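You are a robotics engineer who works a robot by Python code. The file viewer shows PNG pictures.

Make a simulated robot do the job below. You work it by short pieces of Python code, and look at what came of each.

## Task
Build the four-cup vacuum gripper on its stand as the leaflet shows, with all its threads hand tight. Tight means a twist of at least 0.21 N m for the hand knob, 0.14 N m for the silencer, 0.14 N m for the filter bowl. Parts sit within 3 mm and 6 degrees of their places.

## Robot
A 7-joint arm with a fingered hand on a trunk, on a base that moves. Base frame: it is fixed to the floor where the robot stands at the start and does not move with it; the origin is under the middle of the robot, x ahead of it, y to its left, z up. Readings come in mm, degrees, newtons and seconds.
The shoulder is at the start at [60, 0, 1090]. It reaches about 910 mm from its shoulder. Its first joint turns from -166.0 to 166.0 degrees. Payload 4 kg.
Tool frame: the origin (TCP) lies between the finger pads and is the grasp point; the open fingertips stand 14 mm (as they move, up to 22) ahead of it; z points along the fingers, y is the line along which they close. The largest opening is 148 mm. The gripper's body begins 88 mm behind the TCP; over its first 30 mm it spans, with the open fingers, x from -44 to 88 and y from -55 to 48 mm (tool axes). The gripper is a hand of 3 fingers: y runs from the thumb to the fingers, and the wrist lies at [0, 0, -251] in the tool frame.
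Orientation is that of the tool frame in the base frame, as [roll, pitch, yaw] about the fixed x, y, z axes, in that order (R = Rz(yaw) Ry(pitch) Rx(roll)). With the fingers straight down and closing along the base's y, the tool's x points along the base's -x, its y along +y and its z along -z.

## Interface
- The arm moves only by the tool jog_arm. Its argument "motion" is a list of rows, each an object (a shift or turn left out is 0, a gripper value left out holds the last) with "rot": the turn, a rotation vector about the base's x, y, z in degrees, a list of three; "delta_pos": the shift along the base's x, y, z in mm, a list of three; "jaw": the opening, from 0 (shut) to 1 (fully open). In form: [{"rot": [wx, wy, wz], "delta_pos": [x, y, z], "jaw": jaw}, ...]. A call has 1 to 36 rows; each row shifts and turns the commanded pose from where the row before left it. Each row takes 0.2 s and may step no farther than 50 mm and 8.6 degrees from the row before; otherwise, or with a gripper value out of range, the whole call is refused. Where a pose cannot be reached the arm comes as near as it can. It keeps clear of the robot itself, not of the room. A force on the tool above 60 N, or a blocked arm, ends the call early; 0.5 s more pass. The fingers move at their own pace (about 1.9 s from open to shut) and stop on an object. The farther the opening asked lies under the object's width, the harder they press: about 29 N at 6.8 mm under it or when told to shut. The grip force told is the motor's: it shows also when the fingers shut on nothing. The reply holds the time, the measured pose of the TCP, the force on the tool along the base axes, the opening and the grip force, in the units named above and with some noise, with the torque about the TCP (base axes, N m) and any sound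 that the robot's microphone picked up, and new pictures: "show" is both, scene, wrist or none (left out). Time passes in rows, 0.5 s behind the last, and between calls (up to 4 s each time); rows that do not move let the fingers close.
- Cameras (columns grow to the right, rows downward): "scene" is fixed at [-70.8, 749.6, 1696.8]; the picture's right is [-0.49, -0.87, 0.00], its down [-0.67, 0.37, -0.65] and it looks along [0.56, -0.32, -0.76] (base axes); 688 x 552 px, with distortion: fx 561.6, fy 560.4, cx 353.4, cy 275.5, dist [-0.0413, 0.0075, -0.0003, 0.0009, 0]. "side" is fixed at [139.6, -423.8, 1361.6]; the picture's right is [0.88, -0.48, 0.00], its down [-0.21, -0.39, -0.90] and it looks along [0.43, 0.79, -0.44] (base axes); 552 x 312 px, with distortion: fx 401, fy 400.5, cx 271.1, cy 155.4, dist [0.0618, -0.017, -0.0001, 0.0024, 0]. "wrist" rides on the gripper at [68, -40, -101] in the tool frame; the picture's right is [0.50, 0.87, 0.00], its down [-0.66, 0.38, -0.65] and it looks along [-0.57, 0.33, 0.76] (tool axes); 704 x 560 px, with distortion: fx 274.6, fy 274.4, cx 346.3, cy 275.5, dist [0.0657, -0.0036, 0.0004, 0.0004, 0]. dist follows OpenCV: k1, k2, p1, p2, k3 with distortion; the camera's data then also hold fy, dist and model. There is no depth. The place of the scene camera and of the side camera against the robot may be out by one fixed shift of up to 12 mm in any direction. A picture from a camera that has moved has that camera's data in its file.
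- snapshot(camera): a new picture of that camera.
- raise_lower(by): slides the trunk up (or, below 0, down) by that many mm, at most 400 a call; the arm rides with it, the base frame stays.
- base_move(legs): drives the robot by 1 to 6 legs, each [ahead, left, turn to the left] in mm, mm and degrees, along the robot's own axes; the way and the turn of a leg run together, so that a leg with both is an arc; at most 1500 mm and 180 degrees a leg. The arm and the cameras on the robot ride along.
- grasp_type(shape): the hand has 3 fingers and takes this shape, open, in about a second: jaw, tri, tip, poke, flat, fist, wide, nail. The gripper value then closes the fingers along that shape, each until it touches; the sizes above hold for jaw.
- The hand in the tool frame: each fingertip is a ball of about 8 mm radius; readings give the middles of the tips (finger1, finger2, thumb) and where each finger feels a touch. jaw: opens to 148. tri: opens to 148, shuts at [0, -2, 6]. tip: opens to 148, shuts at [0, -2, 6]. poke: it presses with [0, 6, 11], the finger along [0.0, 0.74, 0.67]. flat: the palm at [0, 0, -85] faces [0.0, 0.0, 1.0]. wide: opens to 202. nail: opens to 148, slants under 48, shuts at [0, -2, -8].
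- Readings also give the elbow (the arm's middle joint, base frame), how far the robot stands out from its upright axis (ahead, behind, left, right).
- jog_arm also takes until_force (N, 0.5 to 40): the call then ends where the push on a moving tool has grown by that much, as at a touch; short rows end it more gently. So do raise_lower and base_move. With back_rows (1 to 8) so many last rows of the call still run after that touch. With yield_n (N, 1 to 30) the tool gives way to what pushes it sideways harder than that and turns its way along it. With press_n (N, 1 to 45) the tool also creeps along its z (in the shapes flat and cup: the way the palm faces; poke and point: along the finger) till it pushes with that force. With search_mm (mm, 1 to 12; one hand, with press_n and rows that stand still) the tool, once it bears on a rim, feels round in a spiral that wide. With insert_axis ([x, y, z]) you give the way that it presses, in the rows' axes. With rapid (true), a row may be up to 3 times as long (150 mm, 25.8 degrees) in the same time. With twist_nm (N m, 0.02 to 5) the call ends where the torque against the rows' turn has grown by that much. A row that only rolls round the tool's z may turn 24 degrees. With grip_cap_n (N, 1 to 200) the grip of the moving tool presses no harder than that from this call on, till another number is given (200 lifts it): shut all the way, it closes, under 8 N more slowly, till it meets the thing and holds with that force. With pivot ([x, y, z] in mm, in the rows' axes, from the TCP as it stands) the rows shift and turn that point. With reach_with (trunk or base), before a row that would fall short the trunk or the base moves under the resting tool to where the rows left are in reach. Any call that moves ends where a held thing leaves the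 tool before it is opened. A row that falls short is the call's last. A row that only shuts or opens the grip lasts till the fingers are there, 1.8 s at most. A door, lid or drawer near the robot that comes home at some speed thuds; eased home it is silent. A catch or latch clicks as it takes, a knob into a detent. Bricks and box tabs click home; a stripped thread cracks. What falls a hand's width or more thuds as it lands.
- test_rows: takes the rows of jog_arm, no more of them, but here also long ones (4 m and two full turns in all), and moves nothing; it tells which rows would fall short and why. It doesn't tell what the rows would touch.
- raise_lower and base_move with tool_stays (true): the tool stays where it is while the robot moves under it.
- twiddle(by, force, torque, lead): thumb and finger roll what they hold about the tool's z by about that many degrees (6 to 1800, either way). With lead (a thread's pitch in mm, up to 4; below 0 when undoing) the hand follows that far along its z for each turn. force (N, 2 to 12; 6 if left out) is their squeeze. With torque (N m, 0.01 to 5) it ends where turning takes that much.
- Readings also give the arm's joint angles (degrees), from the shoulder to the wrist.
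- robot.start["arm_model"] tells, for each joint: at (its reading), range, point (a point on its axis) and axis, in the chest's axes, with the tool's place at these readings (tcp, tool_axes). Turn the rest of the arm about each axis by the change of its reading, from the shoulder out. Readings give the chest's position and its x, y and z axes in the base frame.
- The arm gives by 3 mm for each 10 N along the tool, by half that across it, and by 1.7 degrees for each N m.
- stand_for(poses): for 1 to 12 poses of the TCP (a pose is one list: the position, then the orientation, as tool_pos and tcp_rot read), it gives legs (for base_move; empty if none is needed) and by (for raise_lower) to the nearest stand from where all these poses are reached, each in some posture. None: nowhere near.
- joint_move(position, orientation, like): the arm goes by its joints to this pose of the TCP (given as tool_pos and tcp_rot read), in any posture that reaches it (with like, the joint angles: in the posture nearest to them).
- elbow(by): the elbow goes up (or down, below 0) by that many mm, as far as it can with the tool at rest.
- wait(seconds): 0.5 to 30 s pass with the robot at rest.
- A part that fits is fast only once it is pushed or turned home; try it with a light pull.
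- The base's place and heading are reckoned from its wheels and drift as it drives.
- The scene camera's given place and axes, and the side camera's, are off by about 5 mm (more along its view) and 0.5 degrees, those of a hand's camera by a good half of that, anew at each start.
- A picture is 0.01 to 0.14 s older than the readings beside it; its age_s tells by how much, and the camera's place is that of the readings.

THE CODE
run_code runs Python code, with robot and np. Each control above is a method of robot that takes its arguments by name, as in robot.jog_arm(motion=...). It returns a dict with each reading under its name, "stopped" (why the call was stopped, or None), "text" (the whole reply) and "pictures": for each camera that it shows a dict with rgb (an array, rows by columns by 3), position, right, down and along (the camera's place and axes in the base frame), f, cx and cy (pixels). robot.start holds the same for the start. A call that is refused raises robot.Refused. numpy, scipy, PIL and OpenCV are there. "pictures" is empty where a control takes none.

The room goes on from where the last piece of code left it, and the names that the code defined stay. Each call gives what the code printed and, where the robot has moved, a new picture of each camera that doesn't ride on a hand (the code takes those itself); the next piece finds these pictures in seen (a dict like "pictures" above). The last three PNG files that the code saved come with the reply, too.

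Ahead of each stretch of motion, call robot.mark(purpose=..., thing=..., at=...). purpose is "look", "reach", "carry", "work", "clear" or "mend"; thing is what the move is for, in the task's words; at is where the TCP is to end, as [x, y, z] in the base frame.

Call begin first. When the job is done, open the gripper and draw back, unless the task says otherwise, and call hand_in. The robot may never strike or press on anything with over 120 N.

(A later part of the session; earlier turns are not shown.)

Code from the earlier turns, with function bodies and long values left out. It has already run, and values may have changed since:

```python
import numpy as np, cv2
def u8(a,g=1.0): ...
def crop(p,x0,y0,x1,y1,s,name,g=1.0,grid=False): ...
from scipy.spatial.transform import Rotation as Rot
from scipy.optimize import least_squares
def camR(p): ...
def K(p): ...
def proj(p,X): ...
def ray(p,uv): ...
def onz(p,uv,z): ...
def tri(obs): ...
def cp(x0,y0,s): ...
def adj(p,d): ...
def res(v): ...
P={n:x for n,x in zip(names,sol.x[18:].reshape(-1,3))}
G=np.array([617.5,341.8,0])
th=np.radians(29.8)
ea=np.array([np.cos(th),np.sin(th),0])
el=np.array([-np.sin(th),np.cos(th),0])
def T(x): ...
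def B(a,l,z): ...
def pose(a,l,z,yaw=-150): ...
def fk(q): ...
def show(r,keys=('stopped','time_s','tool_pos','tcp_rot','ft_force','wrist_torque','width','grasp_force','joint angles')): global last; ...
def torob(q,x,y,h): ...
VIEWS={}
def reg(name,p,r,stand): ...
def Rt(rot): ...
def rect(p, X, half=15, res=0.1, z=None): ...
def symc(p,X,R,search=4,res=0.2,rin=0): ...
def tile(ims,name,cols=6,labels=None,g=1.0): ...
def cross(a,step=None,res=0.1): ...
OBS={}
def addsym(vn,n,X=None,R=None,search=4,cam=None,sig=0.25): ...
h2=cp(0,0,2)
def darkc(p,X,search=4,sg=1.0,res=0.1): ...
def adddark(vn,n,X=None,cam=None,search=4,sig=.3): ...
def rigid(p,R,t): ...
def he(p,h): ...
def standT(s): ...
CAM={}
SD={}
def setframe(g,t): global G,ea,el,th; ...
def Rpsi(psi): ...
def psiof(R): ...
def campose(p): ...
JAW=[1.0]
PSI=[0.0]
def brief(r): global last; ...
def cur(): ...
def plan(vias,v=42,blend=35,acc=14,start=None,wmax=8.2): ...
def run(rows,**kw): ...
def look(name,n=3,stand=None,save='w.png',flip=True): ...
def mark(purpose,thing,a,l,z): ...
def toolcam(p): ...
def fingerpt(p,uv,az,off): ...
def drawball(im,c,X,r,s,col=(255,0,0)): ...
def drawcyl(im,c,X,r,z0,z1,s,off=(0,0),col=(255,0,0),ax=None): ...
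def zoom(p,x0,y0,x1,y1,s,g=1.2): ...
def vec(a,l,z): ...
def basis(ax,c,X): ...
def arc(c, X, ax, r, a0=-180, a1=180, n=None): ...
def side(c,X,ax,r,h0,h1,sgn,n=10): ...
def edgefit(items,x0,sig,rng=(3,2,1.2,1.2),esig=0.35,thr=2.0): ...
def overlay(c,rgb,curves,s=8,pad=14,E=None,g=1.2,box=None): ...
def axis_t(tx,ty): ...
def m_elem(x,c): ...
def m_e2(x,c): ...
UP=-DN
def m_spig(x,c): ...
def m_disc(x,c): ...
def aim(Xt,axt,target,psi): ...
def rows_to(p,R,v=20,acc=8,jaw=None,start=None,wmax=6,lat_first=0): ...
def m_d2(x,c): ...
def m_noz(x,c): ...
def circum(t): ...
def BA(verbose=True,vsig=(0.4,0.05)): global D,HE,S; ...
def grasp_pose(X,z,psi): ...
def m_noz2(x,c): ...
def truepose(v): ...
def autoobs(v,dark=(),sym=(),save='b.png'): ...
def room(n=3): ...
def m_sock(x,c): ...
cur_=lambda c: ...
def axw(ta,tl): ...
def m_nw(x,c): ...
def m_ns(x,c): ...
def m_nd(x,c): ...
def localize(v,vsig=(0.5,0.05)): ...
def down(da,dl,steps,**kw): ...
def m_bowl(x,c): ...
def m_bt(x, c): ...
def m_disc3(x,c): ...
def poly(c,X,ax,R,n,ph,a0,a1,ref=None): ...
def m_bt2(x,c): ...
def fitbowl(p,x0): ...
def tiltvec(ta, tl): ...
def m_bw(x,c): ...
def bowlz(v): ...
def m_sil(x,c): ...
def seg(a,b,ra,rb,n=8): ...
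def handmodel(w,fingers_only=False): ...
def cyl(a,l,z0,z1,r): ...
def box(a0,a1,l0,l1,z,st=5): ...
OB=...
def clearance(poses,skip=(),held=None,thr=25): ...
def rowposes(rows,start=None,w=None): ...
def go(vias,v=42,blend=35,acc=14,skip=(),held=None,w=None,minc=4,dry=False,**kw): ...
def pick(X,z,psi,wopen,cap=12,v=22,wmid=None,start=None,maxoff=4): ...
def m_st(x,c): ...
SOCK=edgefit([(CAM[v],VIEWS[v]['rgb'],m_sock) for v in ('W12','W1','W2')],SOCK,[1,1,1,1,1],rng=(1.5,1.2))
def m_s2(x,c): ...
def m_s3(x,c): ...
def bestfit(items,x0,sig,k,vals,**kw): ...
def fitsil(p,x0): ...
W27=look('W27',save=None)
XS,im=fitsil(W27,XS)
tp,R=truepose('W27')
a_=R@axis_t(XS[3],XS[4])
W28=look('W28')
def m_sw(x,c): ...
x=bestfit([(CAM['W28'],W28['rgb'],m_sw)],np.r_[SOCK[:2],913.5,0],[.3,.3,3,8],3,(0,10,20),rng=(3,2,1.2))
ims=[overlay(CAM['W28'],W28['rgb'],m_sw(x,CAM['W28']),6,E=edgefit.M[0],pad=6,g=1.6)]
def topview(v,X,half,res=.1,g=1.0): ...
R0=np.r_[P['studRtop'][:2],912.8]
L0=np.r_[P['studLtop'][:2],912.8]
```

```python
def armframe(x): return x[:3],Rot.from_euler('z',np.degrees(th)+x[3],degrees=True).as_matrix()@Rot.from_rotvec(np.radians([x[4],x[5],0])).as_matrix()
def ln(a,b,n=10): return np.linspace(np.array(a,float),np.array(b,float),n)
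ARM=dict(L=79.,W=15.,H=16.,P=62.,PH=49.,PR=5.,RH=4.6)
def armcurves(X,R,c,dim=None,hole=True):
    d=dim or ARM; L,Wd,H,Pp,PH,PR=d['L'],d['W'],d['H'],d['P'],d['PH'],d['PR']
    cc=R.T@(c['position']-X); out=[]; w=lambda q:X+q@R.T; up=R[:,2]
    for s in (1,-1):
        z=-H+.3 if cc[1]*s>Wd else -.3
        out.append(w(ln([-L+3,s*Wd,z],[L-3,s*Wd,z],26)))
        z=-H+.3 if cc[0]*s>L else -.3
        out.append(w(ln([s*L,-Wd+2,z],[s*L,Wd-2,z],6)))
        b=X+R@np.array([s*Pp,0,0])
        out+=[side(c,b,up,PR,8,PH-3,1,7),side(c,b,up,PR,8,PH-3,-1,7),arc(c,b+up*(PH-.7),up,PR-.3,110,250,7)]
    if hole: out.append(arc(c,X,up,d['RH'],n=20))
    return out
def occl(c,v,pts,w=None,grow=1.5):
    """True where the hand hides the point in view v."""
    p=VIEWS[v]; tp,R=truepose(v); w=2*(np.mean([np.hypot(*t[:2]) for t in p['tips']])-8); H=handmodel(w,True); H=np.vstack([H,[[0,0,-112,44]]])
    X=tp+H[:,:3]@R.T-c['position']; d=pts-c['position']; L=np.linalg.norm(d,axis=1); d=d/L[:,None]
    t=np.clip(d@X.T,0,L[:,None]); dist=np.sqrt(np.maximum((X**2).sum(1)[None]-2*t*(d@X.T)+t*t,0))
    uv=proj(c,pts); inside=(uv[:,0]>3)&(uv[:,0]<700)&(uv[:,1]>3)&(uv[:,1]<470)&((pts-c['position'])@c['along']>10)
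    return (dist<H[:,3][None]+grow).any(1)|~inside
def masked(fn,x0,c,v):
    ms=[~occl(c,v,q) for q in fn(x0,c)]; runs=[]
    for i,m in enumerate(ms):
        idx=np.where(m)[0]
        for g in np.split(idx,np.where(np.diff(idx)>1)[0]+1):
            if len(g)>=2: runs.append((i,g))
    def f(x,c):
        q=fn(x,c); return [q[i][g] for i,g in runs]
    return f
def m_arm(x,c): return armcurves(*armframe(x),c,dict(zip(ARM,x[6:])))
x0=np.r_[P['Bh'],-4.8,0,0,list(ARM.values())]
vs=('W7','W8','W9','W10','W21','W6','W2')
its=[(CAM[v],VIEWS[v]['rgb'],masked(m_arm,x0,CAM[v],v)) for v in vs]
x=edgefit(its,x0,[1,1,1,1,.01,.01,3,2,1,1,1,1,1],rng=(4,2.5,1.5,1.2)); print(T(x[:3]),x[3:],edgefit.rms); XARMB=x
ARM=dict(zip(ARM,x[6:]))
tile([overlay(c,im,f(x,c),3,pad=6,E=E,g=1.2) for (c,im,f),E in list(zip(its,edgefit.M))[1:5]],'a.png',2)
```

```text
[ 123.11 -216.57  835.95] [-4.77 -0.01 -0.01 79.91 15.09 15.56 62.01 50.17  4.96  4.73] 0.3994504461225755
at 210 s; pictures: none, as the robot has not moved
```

```python
OB['sil']=cyl(-1.6,54.6,913,958.5,14.5); del OB['noz']
def armgrasp(x,psi,z):
    R=Rpsi(psi); return np.r_[x[:2],z]-R@np.array([0,-6.8,0]),R
pB,RB=armgrasp(XARMB,XARMB[3]-180,838.5); g=T(pB); q=T(W28['tp'])
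mark('reach','cross arm',*g)
go([(q[0]-1,q[1],1005,-178.3,40),(g[0]-30,g[1]+60,975,-184,70),(g[0],g[1],890,XARMB[3]-180,70)],blend=[25,60],minc=0)
W29=look('W29')
v='W29'; its=[(CAM[v],VIEWS[v]['rgb'],masked(m_arm,XARMB,CAM[v],v))]
x=edgefit(its,XARMB,[1,1,.2,1,.01,.01]+[.01]*7,rng=(3,2,1.2)); print(T(x[:3]),x[3:6],edgefit.rms)
tile([overlay(c,im,f(x,c),2,pad=6,E=E,g=1.2) for (c,im,f),E in zip(its,edgefit.M)],'a.png'); XB29=x
```

```text
12 rows; clearance {'beam': (23.6, 0), 'bowl': (16.5, 14), 'studL': (21.3, 0), 'Bnear': (15.9, 30), 'Bfar': (22.1, 33), 'sil': (0.7, 0)}
t=213.1 T=[ 123.4  -221.96  888.9 ] psi=-184.4 tilt=[ 0.1  -0.01] F=[ 0.67 -0.02  0.5 ] M=[-0.02, 0.02, 0.01] w=69.2 g=0.1 q=[13.0, 45.4, -25.4, 100.2, 28.1, 40.8, 41.9] trunk=3.0  ["joints allow a turn about the tool's z of: [150.0, -280.0]"]
W29 camTCP [ 122.72 -222.75  889.19] psi 175.60 tilt [-0.02  0.05] tips [[37.1, 21.2, 6.8], [-36.9, 20.6, 5.8], [1.1, -43.5, 6.1]]
[ 122.29 -217.94  836.  ] [-4.7  -0.01 -0.01] 0.3409499081083993
at 213 s; pictures: scene, side, w.png, a.png
```

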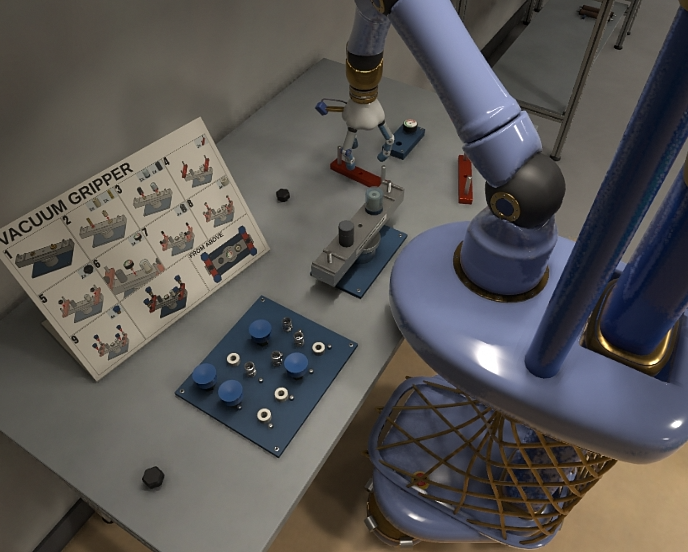

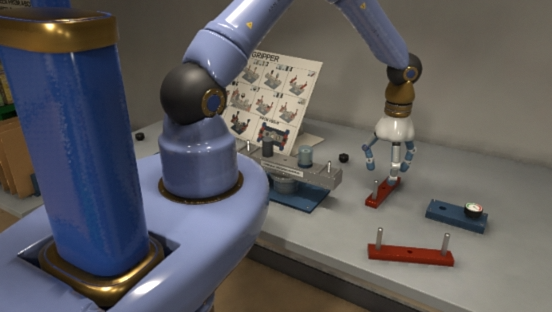

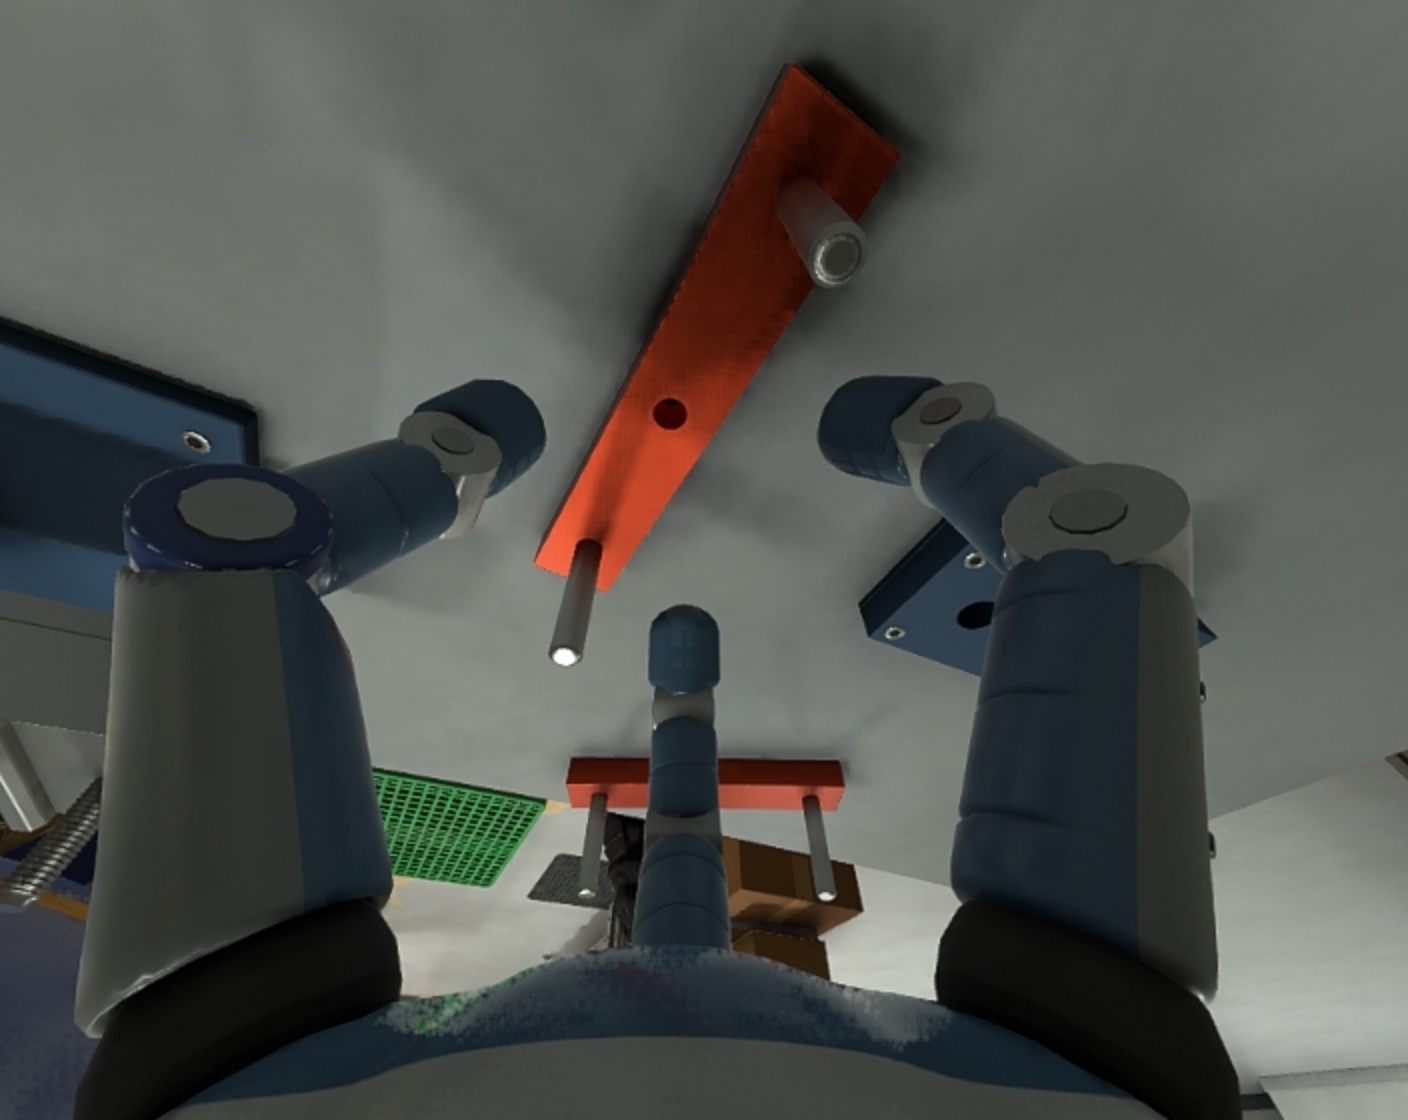

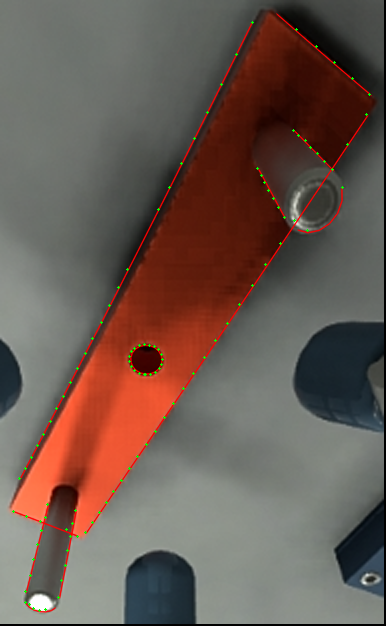

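```python
def pick2(p,R,wopen,cap=12,v=22,wmid=None,dz=2,maxoff=6,close=True):
    run(rows_to(p+[0,0,dz],R,v=v,acc=9,jaw=wopen,lat_first=.5))
    p0,R0=cur(); d=p-p0; w=np.degrees(Rot.from_matrix(R@R0.T).as_rotvec()); print('left to go',T(G+d),w)
    if np.linalg.norm(d)>maxoff or last['stopped']: raise RuntimeError('off')
    if not close: return
    rows=[{'delta_pos':(d*.85).tolist(),'rot':(w*.7).tolist(),'jaw':(wmid or wopen-4)/148}] if np.linalg.norm(d)>.7 else []
    return run(rows+[{'jaw':0.0},{},{}],grip_cap_n=cap)
xg=(XB29+XARMB)/2
pB,RB=armgrasp(xg,xg[3]-180,838.5)
pick2(pB,RB,68,cap=20,wmid=58)
W30=look('W30')
def armtool(x): return x[:3],Rot.from_rotvec(np.radians(x[3:6])).as_matrix()@np.diag([1,-1,-1.])
def m_at(x,c): return armcurves(*armtool(x),c)
def fitarm(v,x0,sig=(1.5,1.5,1.5,2,2,2),rng=(4,2.5,1.5,1.2)):
    p=VIEWS[v]; c=toolcam(p); tp,R=truepose(v)
    fw=lambda x,c_:[tp+q@R.T for q in m_at(x,c)]
    f=masked(fw,x0,CAM[v],v); x=edgefit([(CAM[v],p['rgb'],f)],x0,sig,rng=rng)
    X,Ra=armtool(x); Xw=tp+R@X; Rw=R@Ra; up=Rw[:,2]; yaw=(np.degrees(np.arctan2(Rw[:,0]@el,Rw[:,0]@ea))+90)%180-90
    print('arm in tool',x,'sd',edgefit.sd,'rms %.2f'%edgefit.rms,'| hole bottom',T(Xw-up*ARM['H']),'yaw %.2f'%yaw,'up',np.degrees([up@ea,up@el]))
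    return x,overlay(CAM[v],p['rgb'],f(x,CAM[v]),2,pad=6,E=edgefit.M[0],g=1.2)
XA,im=fitarm('W30',[0,-6.8,W30['tp'][2]-836,0,0,0]); tile([im],'a.png')
```

```text
t=214.4 T=[ 122.1  -224.33  840.8 ] psi=-184.9 tilt=[0.01 0.1 ] F=[-0.62 -0.92 -0.6 ] M=[0.0, -0.01, 0.02] w=67.3 g=0.2 q=[15.6, 51.3, -22.4, 99.3, 30.7, 35.7, 40.0] trunk=3.0  ["joints allow a turn about the tool's z of: [160.0, -280.0]"]
left to go [ 0.44  1.37 -3.48] [-0.02 -0.13  0.17]
t=216.6 T=[ 122.56 -222.87  838.7 ] psi=-185.0 tilt=[0.01 0.1 ] F=[-1.06  0.35 -0.7 ] M=[0.04, 0.0, 0.0] w=35.4 g=19.6 q=[15.6, 51.6, -22.2, 99.4, 30.9, 35.3, 40.0] trunk=3.0  ['mean force: [-0.48, -0.61, 0.31]', 'touch: [[7.9, 7.0, 3.1], [-6.5, 7.2, 1.5], [-0.2, -22.7, 5.4]]', "joints allow a turn about the tool's z of: [160.0, -280.0]"]
W30 camTCP [ 121.46 -222.48  837.51] psi 175.03 tilt [-0.13  0.09] tips [[9.0, 12.7, 0.0], [-5.6, 12.7, 0.8], [-0.4, -27.8, 5.9]]
arm in tool [-0.34 -7.16  2.01 -3.55 -0.91  0.65] sd [0.1  0.05 0.15 0.09 0.09 0.05] rms 0.34 | hole bottom [ 121.37 -216.22  819.97] yaw -5.65 up [1.36 3.36]
at 217 s; pictures: scene, side, w.png, a.png
```

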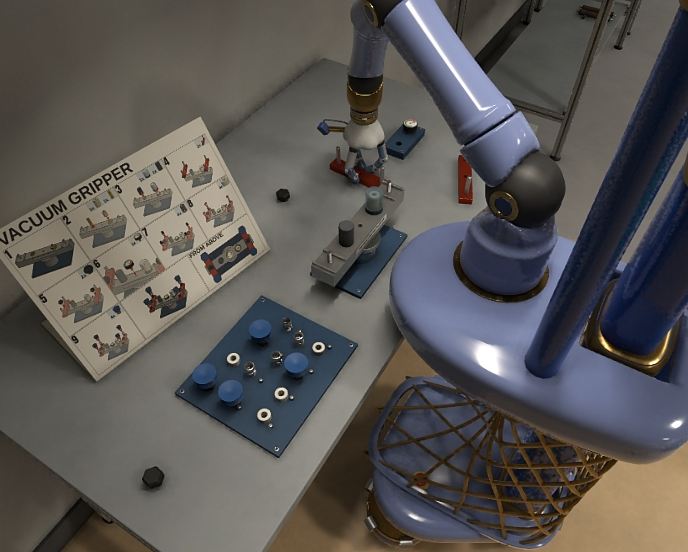

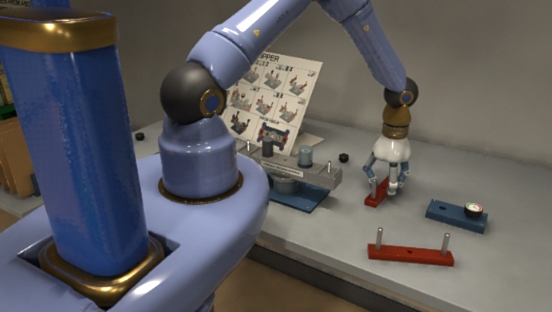

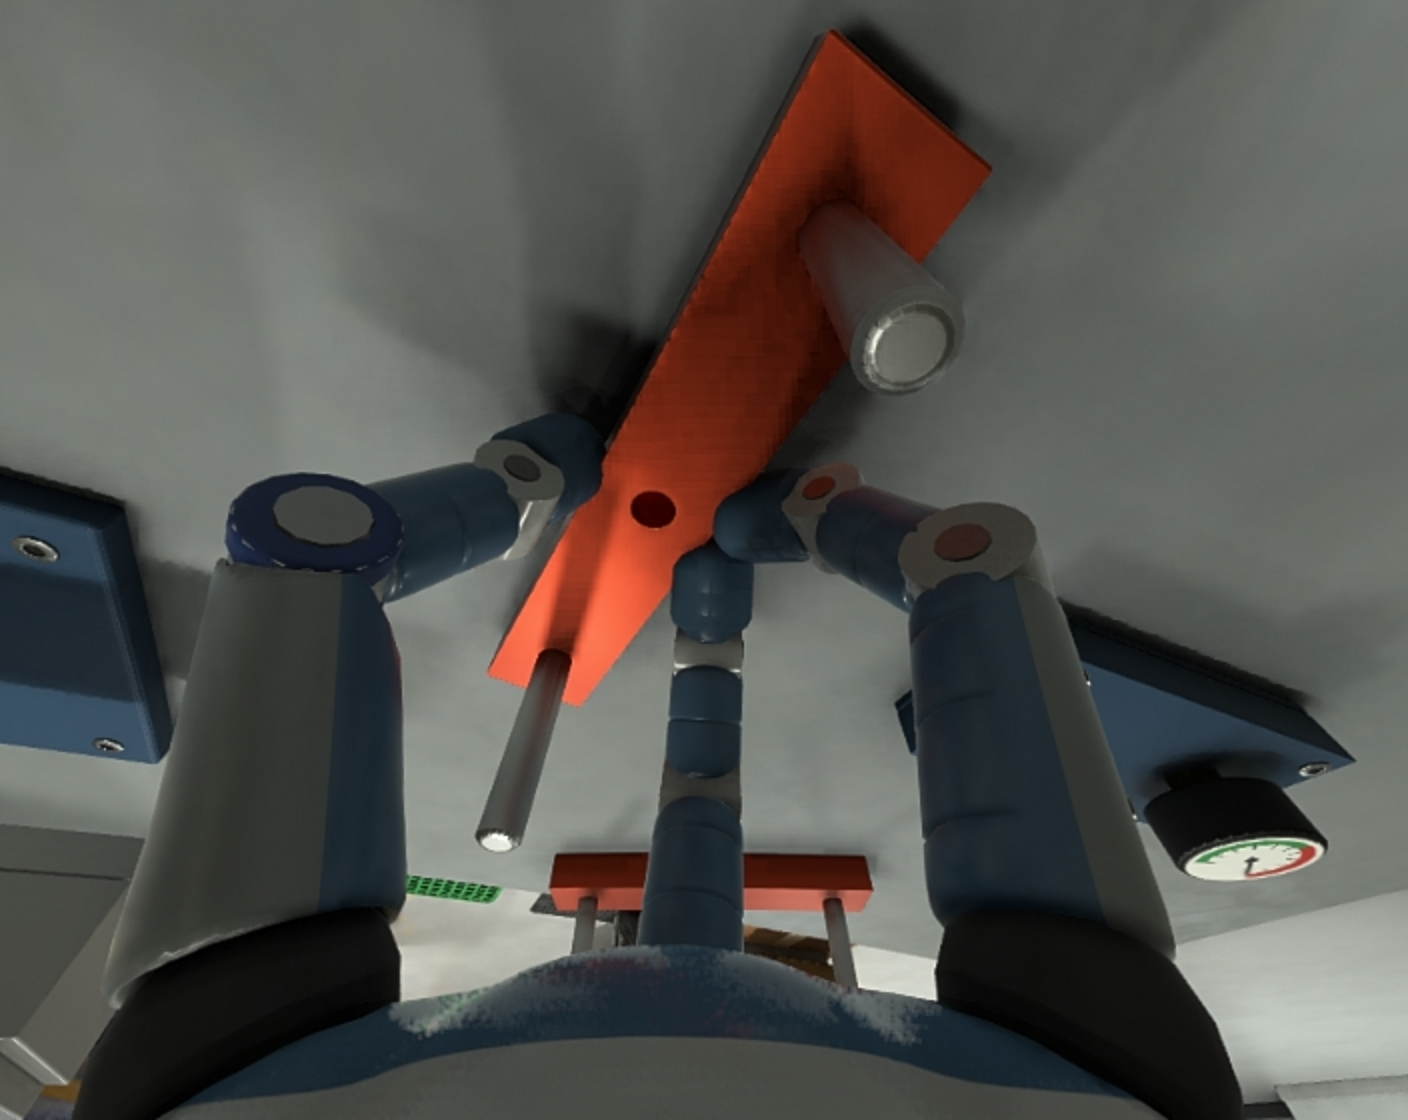

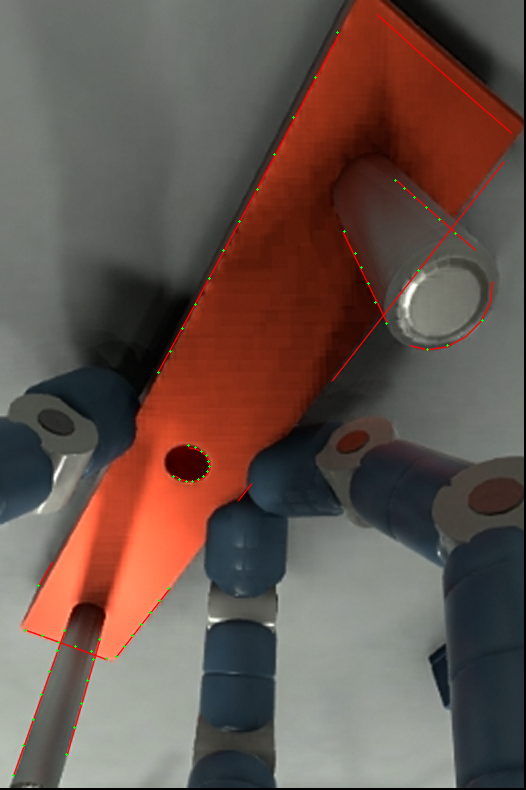

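```python
mark('mend','cross arm',122,-222.5,836)
run([{'jaw':56/148}])
run([{'delta_pos':vec(0.4,-0.5,-1.8),'jaw':52/148},{'jaw':0.0},{},{}],grip_cap_n=10)
W31=look('W31')
XA,im=fitarm('W31',[0,-6.8,W31['tp'][2]-836,0,0,0],rng=(6,4,2.5,1.5,1.2)); tile([im],'a.png')
```

```text
t=218.1 T=[ 122.6  -223.01  839.2 ] psi=-184.9 tilt=[0.01 0.1 ] F=[-0.19 -0.35  0.6 ] M=[-0.02, -0.01, 0.02] w=55.6 g=0.1 q=[15.5, 51.5, -22.2, 99.4, 30.9, 35.3, 40.0] trunk=3.0  ['mean force: [-0.01, -0.01, -0.14]', "joints allow a turn about the tool's z of: [160.0, -280.0]"]
t=220.0 T=[ 122.04 -223.61  837.3 ] psi=-184.9 tilt=[0.01 0.1 ] F=[-0.66 -1.    0.3 ] M=[0.0, -0.02, -0.02] w=37.2 g=10.2 q=[15.7, 51.9, -22.2, 99.0, 30.9, 35.4, 40.0] trunk=3.0  ['mean force: [0.36, -0.79, 0.0]', 'touch: [[17.8, 4.1, 5.2], [-14.5, 3.8, 5.9], [-0.5, -25.0, 6.4]]', "joints allow a turn about the tool's z of: [160.0, -280.0]"]
W31 camTCP [ 122.05 -224.63  835.85] psi 175.12 tilt [0.01 0.06] tips [[18.0, 11.0, 5.3], [-16.0, 10.7, 7.0], [0.1, -31.6, 6.0]]
arm in tool [ 0.16 -8.15  1.17  3.46  0.97  0.28] sd [0.04 0.05 0.19 0.22 0.08 0.04] rms 0.29 | hole bottom [ 123.25 -215.6   819.15] yaw -5.18 up [-1.28 -3.42]
at 220 s; pictures: scene, side, w.png, a.png
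```

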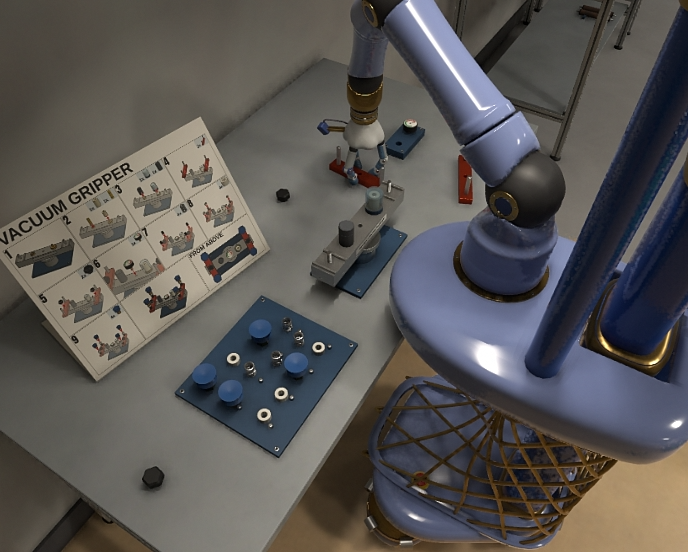

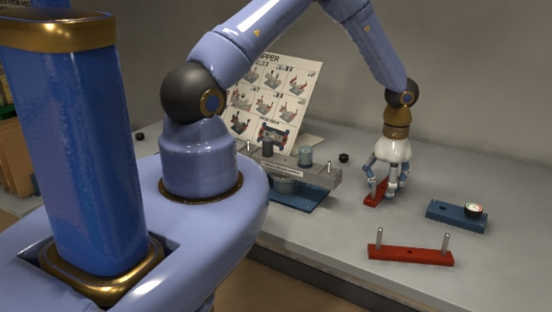

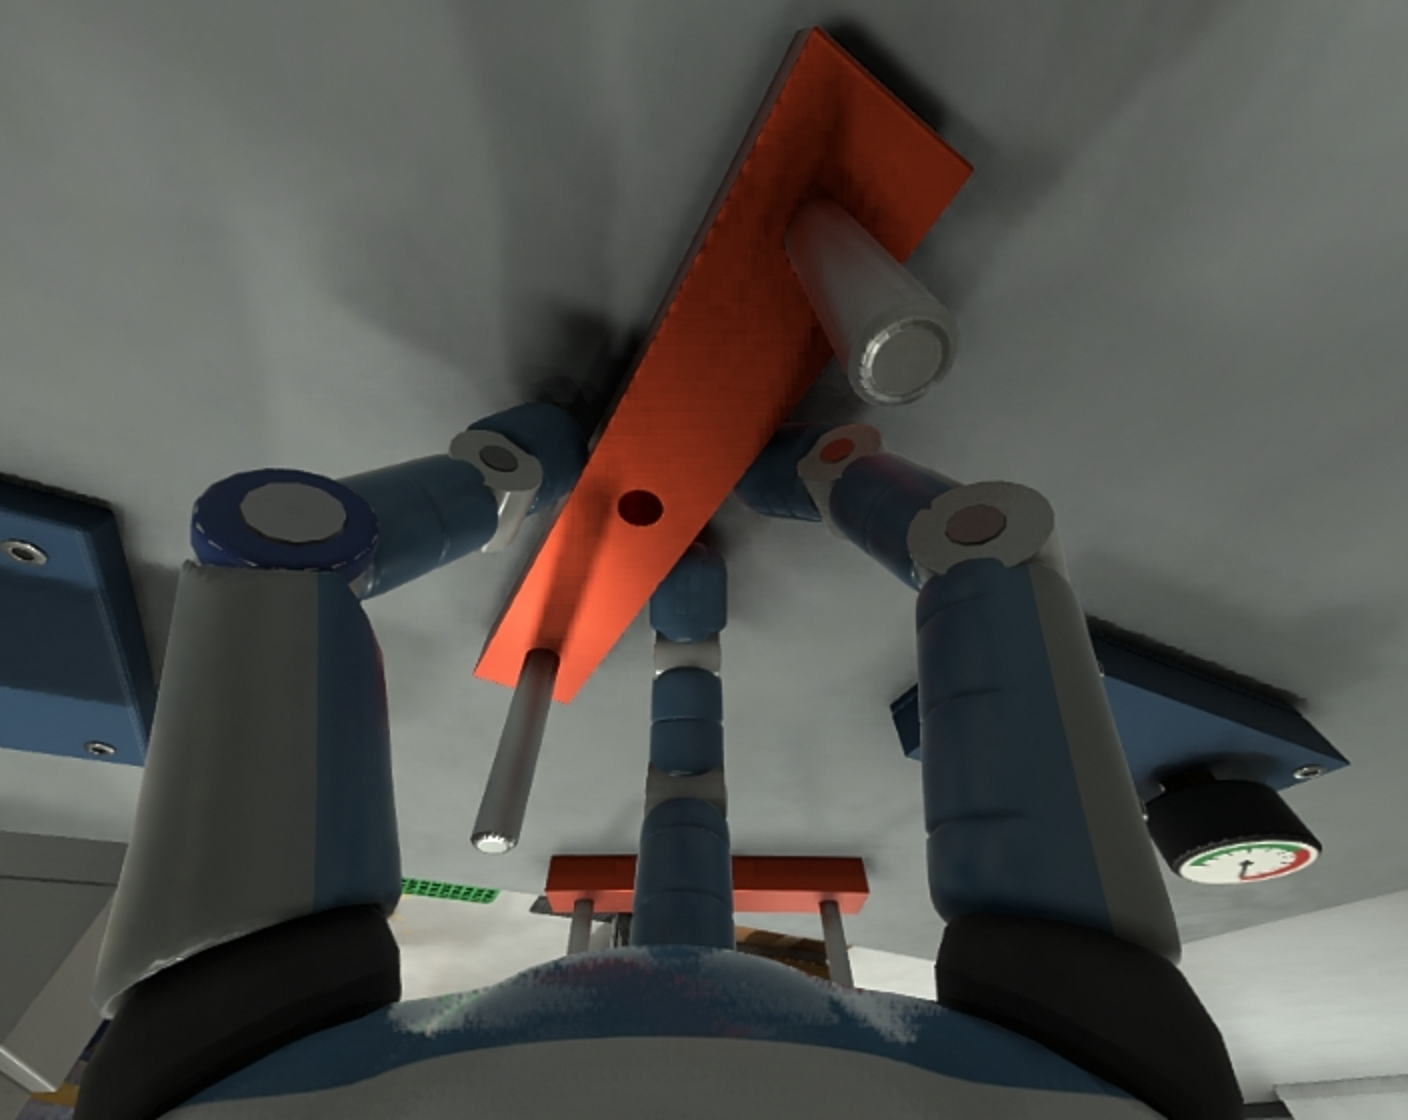

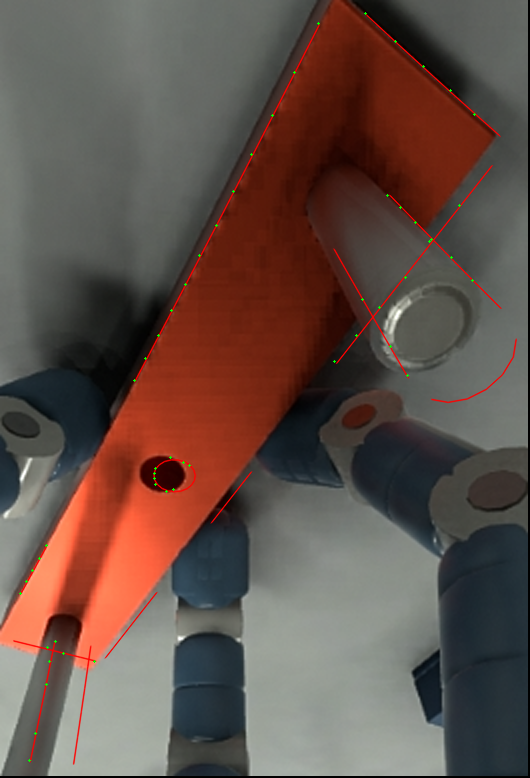

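```python
def arminit(v,pts,x0):
    c=toolcam(VIEWS[v]); mp={'hole':[0,0,0],'pn':[62,0,50.2],'pf':[-62,0,50.2],'nt':[80,15,0],'nf':[80,-15,0],'ft':[-80,15,0],'ff':[-80,-15,0]}
    def f(x):
        X,R=armtool(x); return np.concatenate([proj(c,X+R@np.array(mp[k]))[0]-h2(*u) for k,u in pts.items()])
    s=least_squares(f,x0); print(s.x,np.abs(s.fun).max()); return s.x
XA=arminit('W31',{'hole':(640,508),'pn':(903,357),'pf':(494,843),'nt':(816,28),'nf':(973,169),'ft':(473,673),'ff':(568,704)},[0,-10,0,0,0,0])
XA,im=fitarm('W31',XA,rng=(1.5,1.2,1.2))
def armheld(x):
    X,R=armtool(x); H=np.vstack([seg([-72,y,-8],[72,y,-8],8,8,20) for y in(-7,7)]+[seg([s*62,0,0],[s*62,0,46],5,5,8) for s in(1,-1)]); return np.c_[X+H[:,:3]@R.T,H[:,3]]
def armaim(x,target,psi):
    # tool pose that puts the arm level, along the table's ahead axis, with its hole's lower end at target
    X,Ra=armtool(x); Rw=Rpsi(psi)@np.diag([1,-1,-1.]); R=Rw@Ra.T
    return np.array(target)-R@(X-Ra[:,2]*ARM['H']),R
for n in('Bnear','Bfar'): del OB[n]
STL=np.r_[P['studLtop'][:2],940]; STR=np.r_[P['studRtop'][:2],940]
p,R=armaim(XA,STL+[0,0,22],-180); g=T(p); q=T(W31['tp']); print(g,psiof(R))
mark('carry','cross arm',g[0],g[1],930)
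go([(q[0],q[1],900,-184.9),(95,-110,1005,-183),(40,g[1]-30,1005,-181),(g[0],g[1],g[2],-180)],blend=[35,60,40],v=36,acc=9,held=armheld(XA),w=37)
W32=look('W32')
XA,im2=fitarm('W32',XA,rng=(3,2,1.2,1.2)); tile([im,im2],'a.png')
```

```text
[ -0.16 -10.73   0.97  -0.34  -0.33   0.53] 0.683030000601434
arm in tool [ -0.25 -10.95   0.33  -0.27  -0.51   0.5 ] sd [0.03 0.03 0.08 0.07 0.04 0.03] rms 0.34 | hole bottom [ 122.59 -213.75  819.97] yaw -5.37 up [0.52 0.17]
[ -1.51 103.71 977.84] -179.50086808328274
17 rows; clearance {'beam': (23.0, 15), 'bowl': (24.2, 24), 'studL': (21.7, 50), 'sil': (17.3, 44)}
t=223.7 T=[  1.8  103.18 979.4 ] psi=-180.2 tilt=[ 0.3 -0.3] F=[-0.14 -0.04 -2.2 ] M=[-0.01, -0.05, 0.01] w=34.6 g=10.7 q=[-39.6, 9.9, -26.5, 137.4, 7.2, 33.8, 98.6] trunk=3.0  ['touch: [[10.3, 2.1, 1.9], [-7.2, 1.9, 4.1], [0.5, -28.3, 5.7]]', "joints allow a turn about the tool's z of: [130.0, -280.0]"]
W32 camTCP [ -1.59 103.26 979.35] psi 179.82 tilt [ 0.14 -0.3 ] tips [[9.8, 8.2, 2.4], [-7.6, 8.2, 3.8], [0.1, -33.1, 6.1]]
arm in tool [  0.39 -12.63  -1.51  -0.66  -0.14  -0.03] sd [0.04 0.05 0.13 0.11 0.06 0.05] rms 0.36 | hole bottom [ -1.16 115.63 965.23] yaw -0.15 up [0.   0.96]
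at 224 s; pictures: scene, side, w.png, a.png
```

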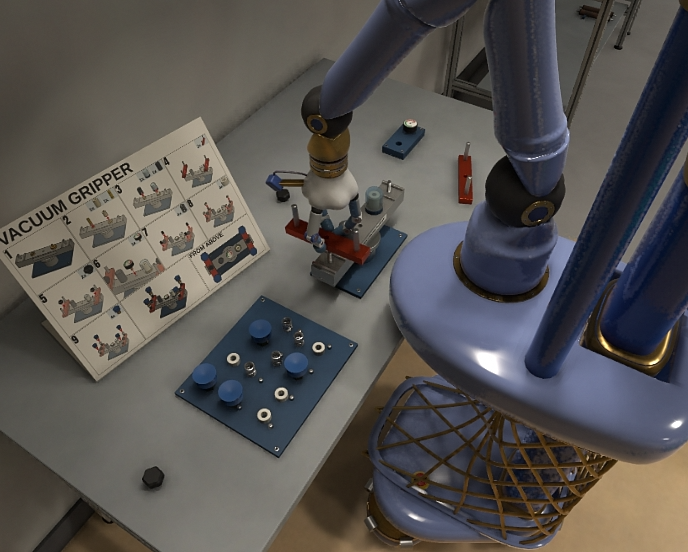

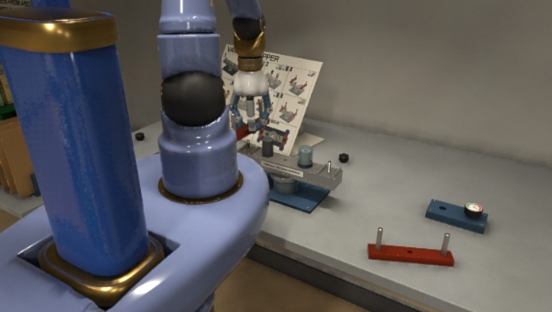

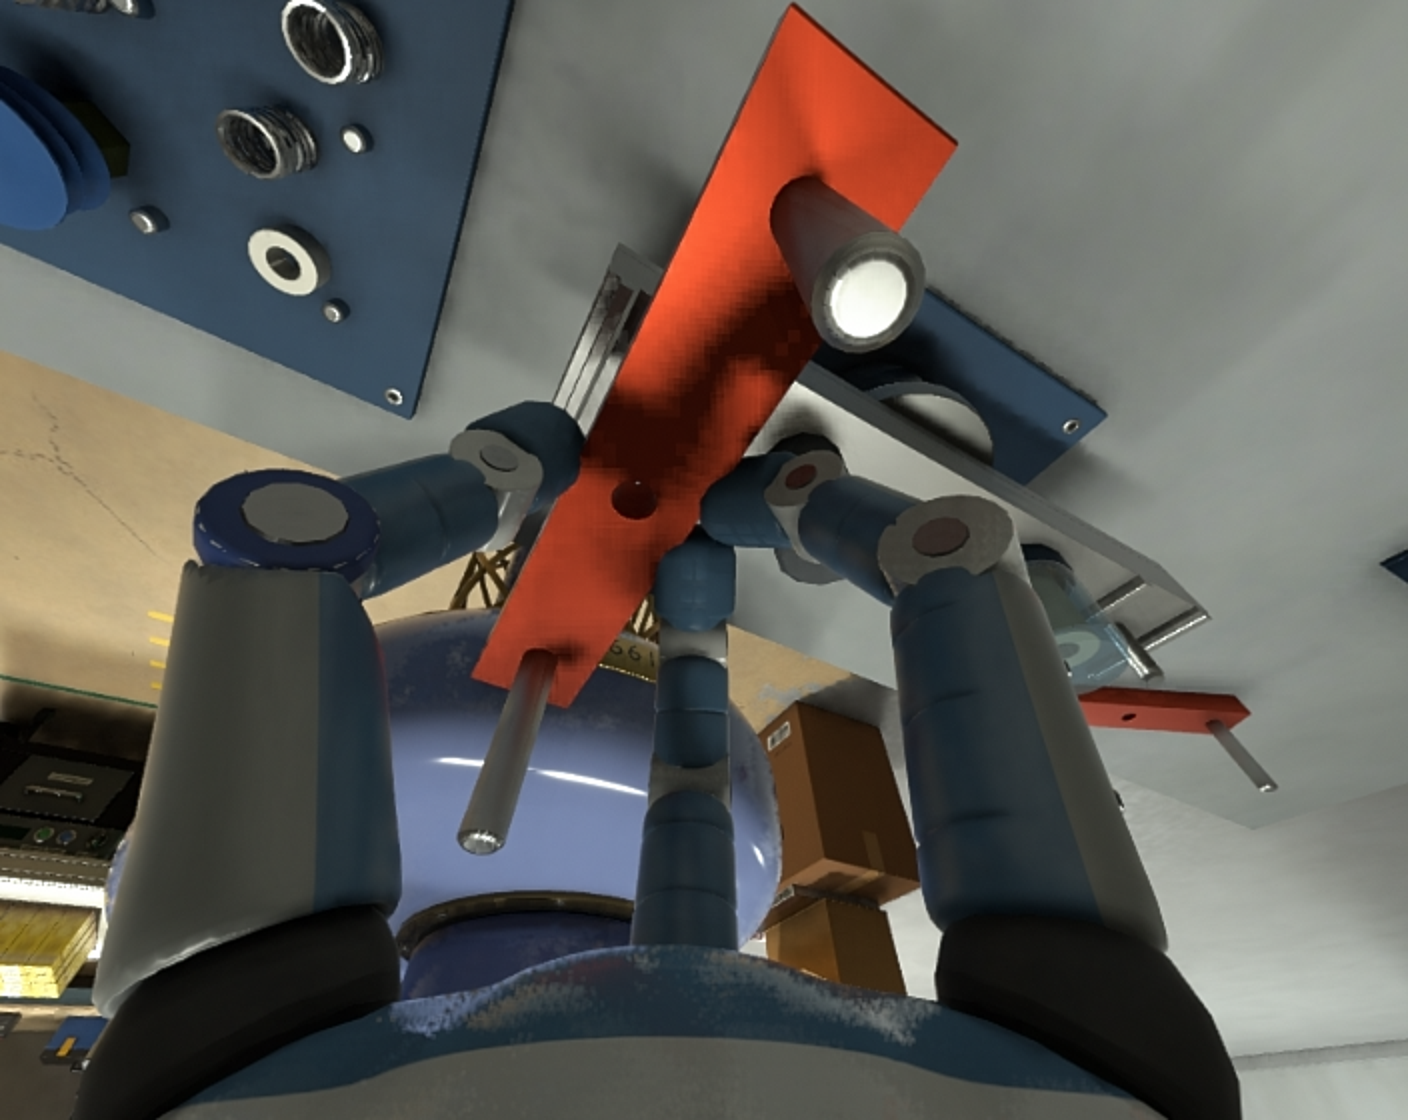

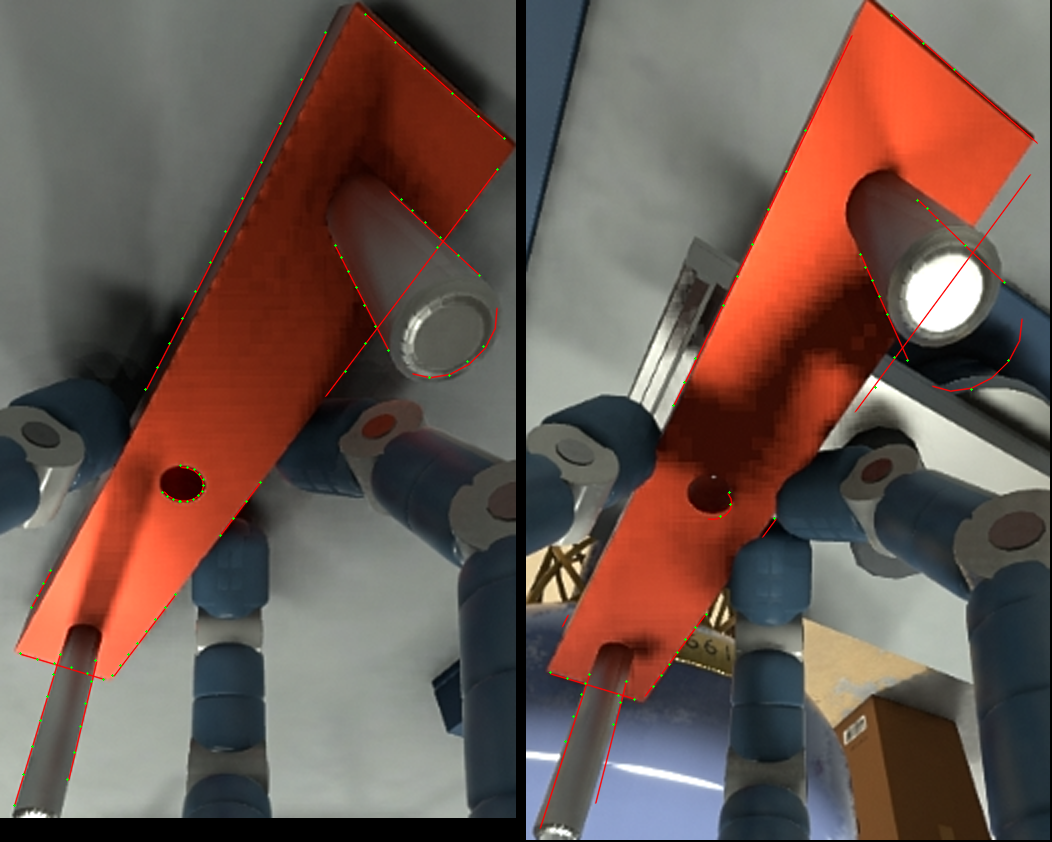

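```python
autoobs('W32',['ps3','ts1'],['sp1'],save=None)
OBS[('W32','studRtop')]=(np.array(h2(1152,675)),0.6); localize('W32')
XA=arminit('W32',{'hole':(634,499),'pn':(868,298),'pf':(482,842),'nt':(793,4),'nf':(957,144),'ft':(472,677),'ff':(566,708)},XA)
XA,im=fitarm('W32',XA,rng=(1.5,1.2,1.2)); tile([im],'a.png')
p,R=armaim(XA,STL+[0,0,5],-180); print(T(p),psiof(R),np.degrees([R[:,2]@ea,R[:,2]@el]))
print(clearance([(p-[0,0,k],R,35) for k in (0,10,20,30)]))
```

```text
loc W32 [ 2.26  0.94 -0.17  0.01 -0.04 -0.04] max res 2.2
[  0.68 -12.74   1.4   -2.84  -1.85  -0.71] 0.7839109911117248
arm in tool [  0.77 -12.87   0.82  -3.29  -1.94  -0.72] sd [0.06 0.04 0.12 0.07 0.07 0.03] rms 0.42 | hole bottom [  1.23 114.9  962.72] yaw 0.44 up [1.76 3.61]
[ -2.79 101.78 960.62] 179.33319200050963 [1.96 3.28]
{'beam': (-0.7, 3), 'studL': (-1.0, 3), 'sil': (16.2, 0)}
at 224 s; pictures: a.png
```

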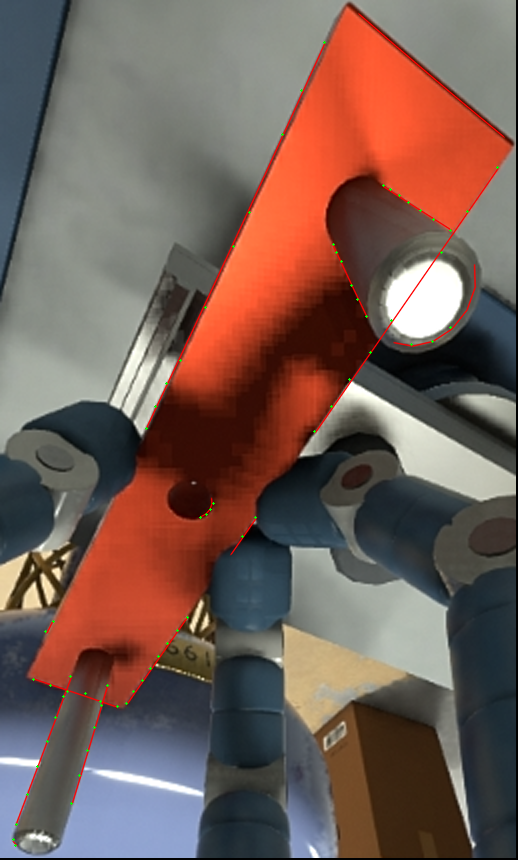

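```python
run(rows_to(p,R,v=8,acc=5,start=truepose('W32'),wmax=2))
W33=look('W33'); autoobs('W33',['ps3','ts1'],['sp1']); localize('W33',vsig=(.8,.05))
XA,im=fitarm('W33',XA,rng=(3,2,1.2,1.2)); tile([im],'a.png'); print('stud',T(STL))
```

```text
t=225.0 T=[ -3.42 101.36 957.9 ] psi=-180.5 tilt=[2.03 3.38] F=[ 0.16 -0.54 -2.4 ] M=[-0.01, -0.03, 0.0] w=34.6 g=10.0 q=[-34.5, 11.1, -24.0, 141.3, 16.5, 26.7, 87.9] trunk=3.0  ['touch: [[10.2, 1.7, 3.5], [-7.6, 2.2, 3.6], [0.2, -27.3, 5.4]]', "joints allow a turn about the tool's z of: [130.0, -340.0]"]
W33 camTCP [ -4.52 102.25 959.5 ] psi 179.42 tilt [2.13 3.38] tips [[9.8, 8.2, 2.4], [-7.6, 8.2, 3.8], [0.1, -33.1, 6.1]]
loc W33 [ 1.13  0.16  0.04  0.01 -0.01  0.04] max res 0.6
arm in tool [  0.99 -13.05   0.37  -2.81  -1.87  -0.83] sd [0.02 0.04 0.08 0.06 0.04 0.03] rms 0.39 | hole bottom [ -2.22 115.01 944.41] yaw 0.23 up [-0.25 -0.59]
stud [ -1.85 114.66 940.  ]
at 225 s; pictures: scene, side, w.png, b.png, a.png
```

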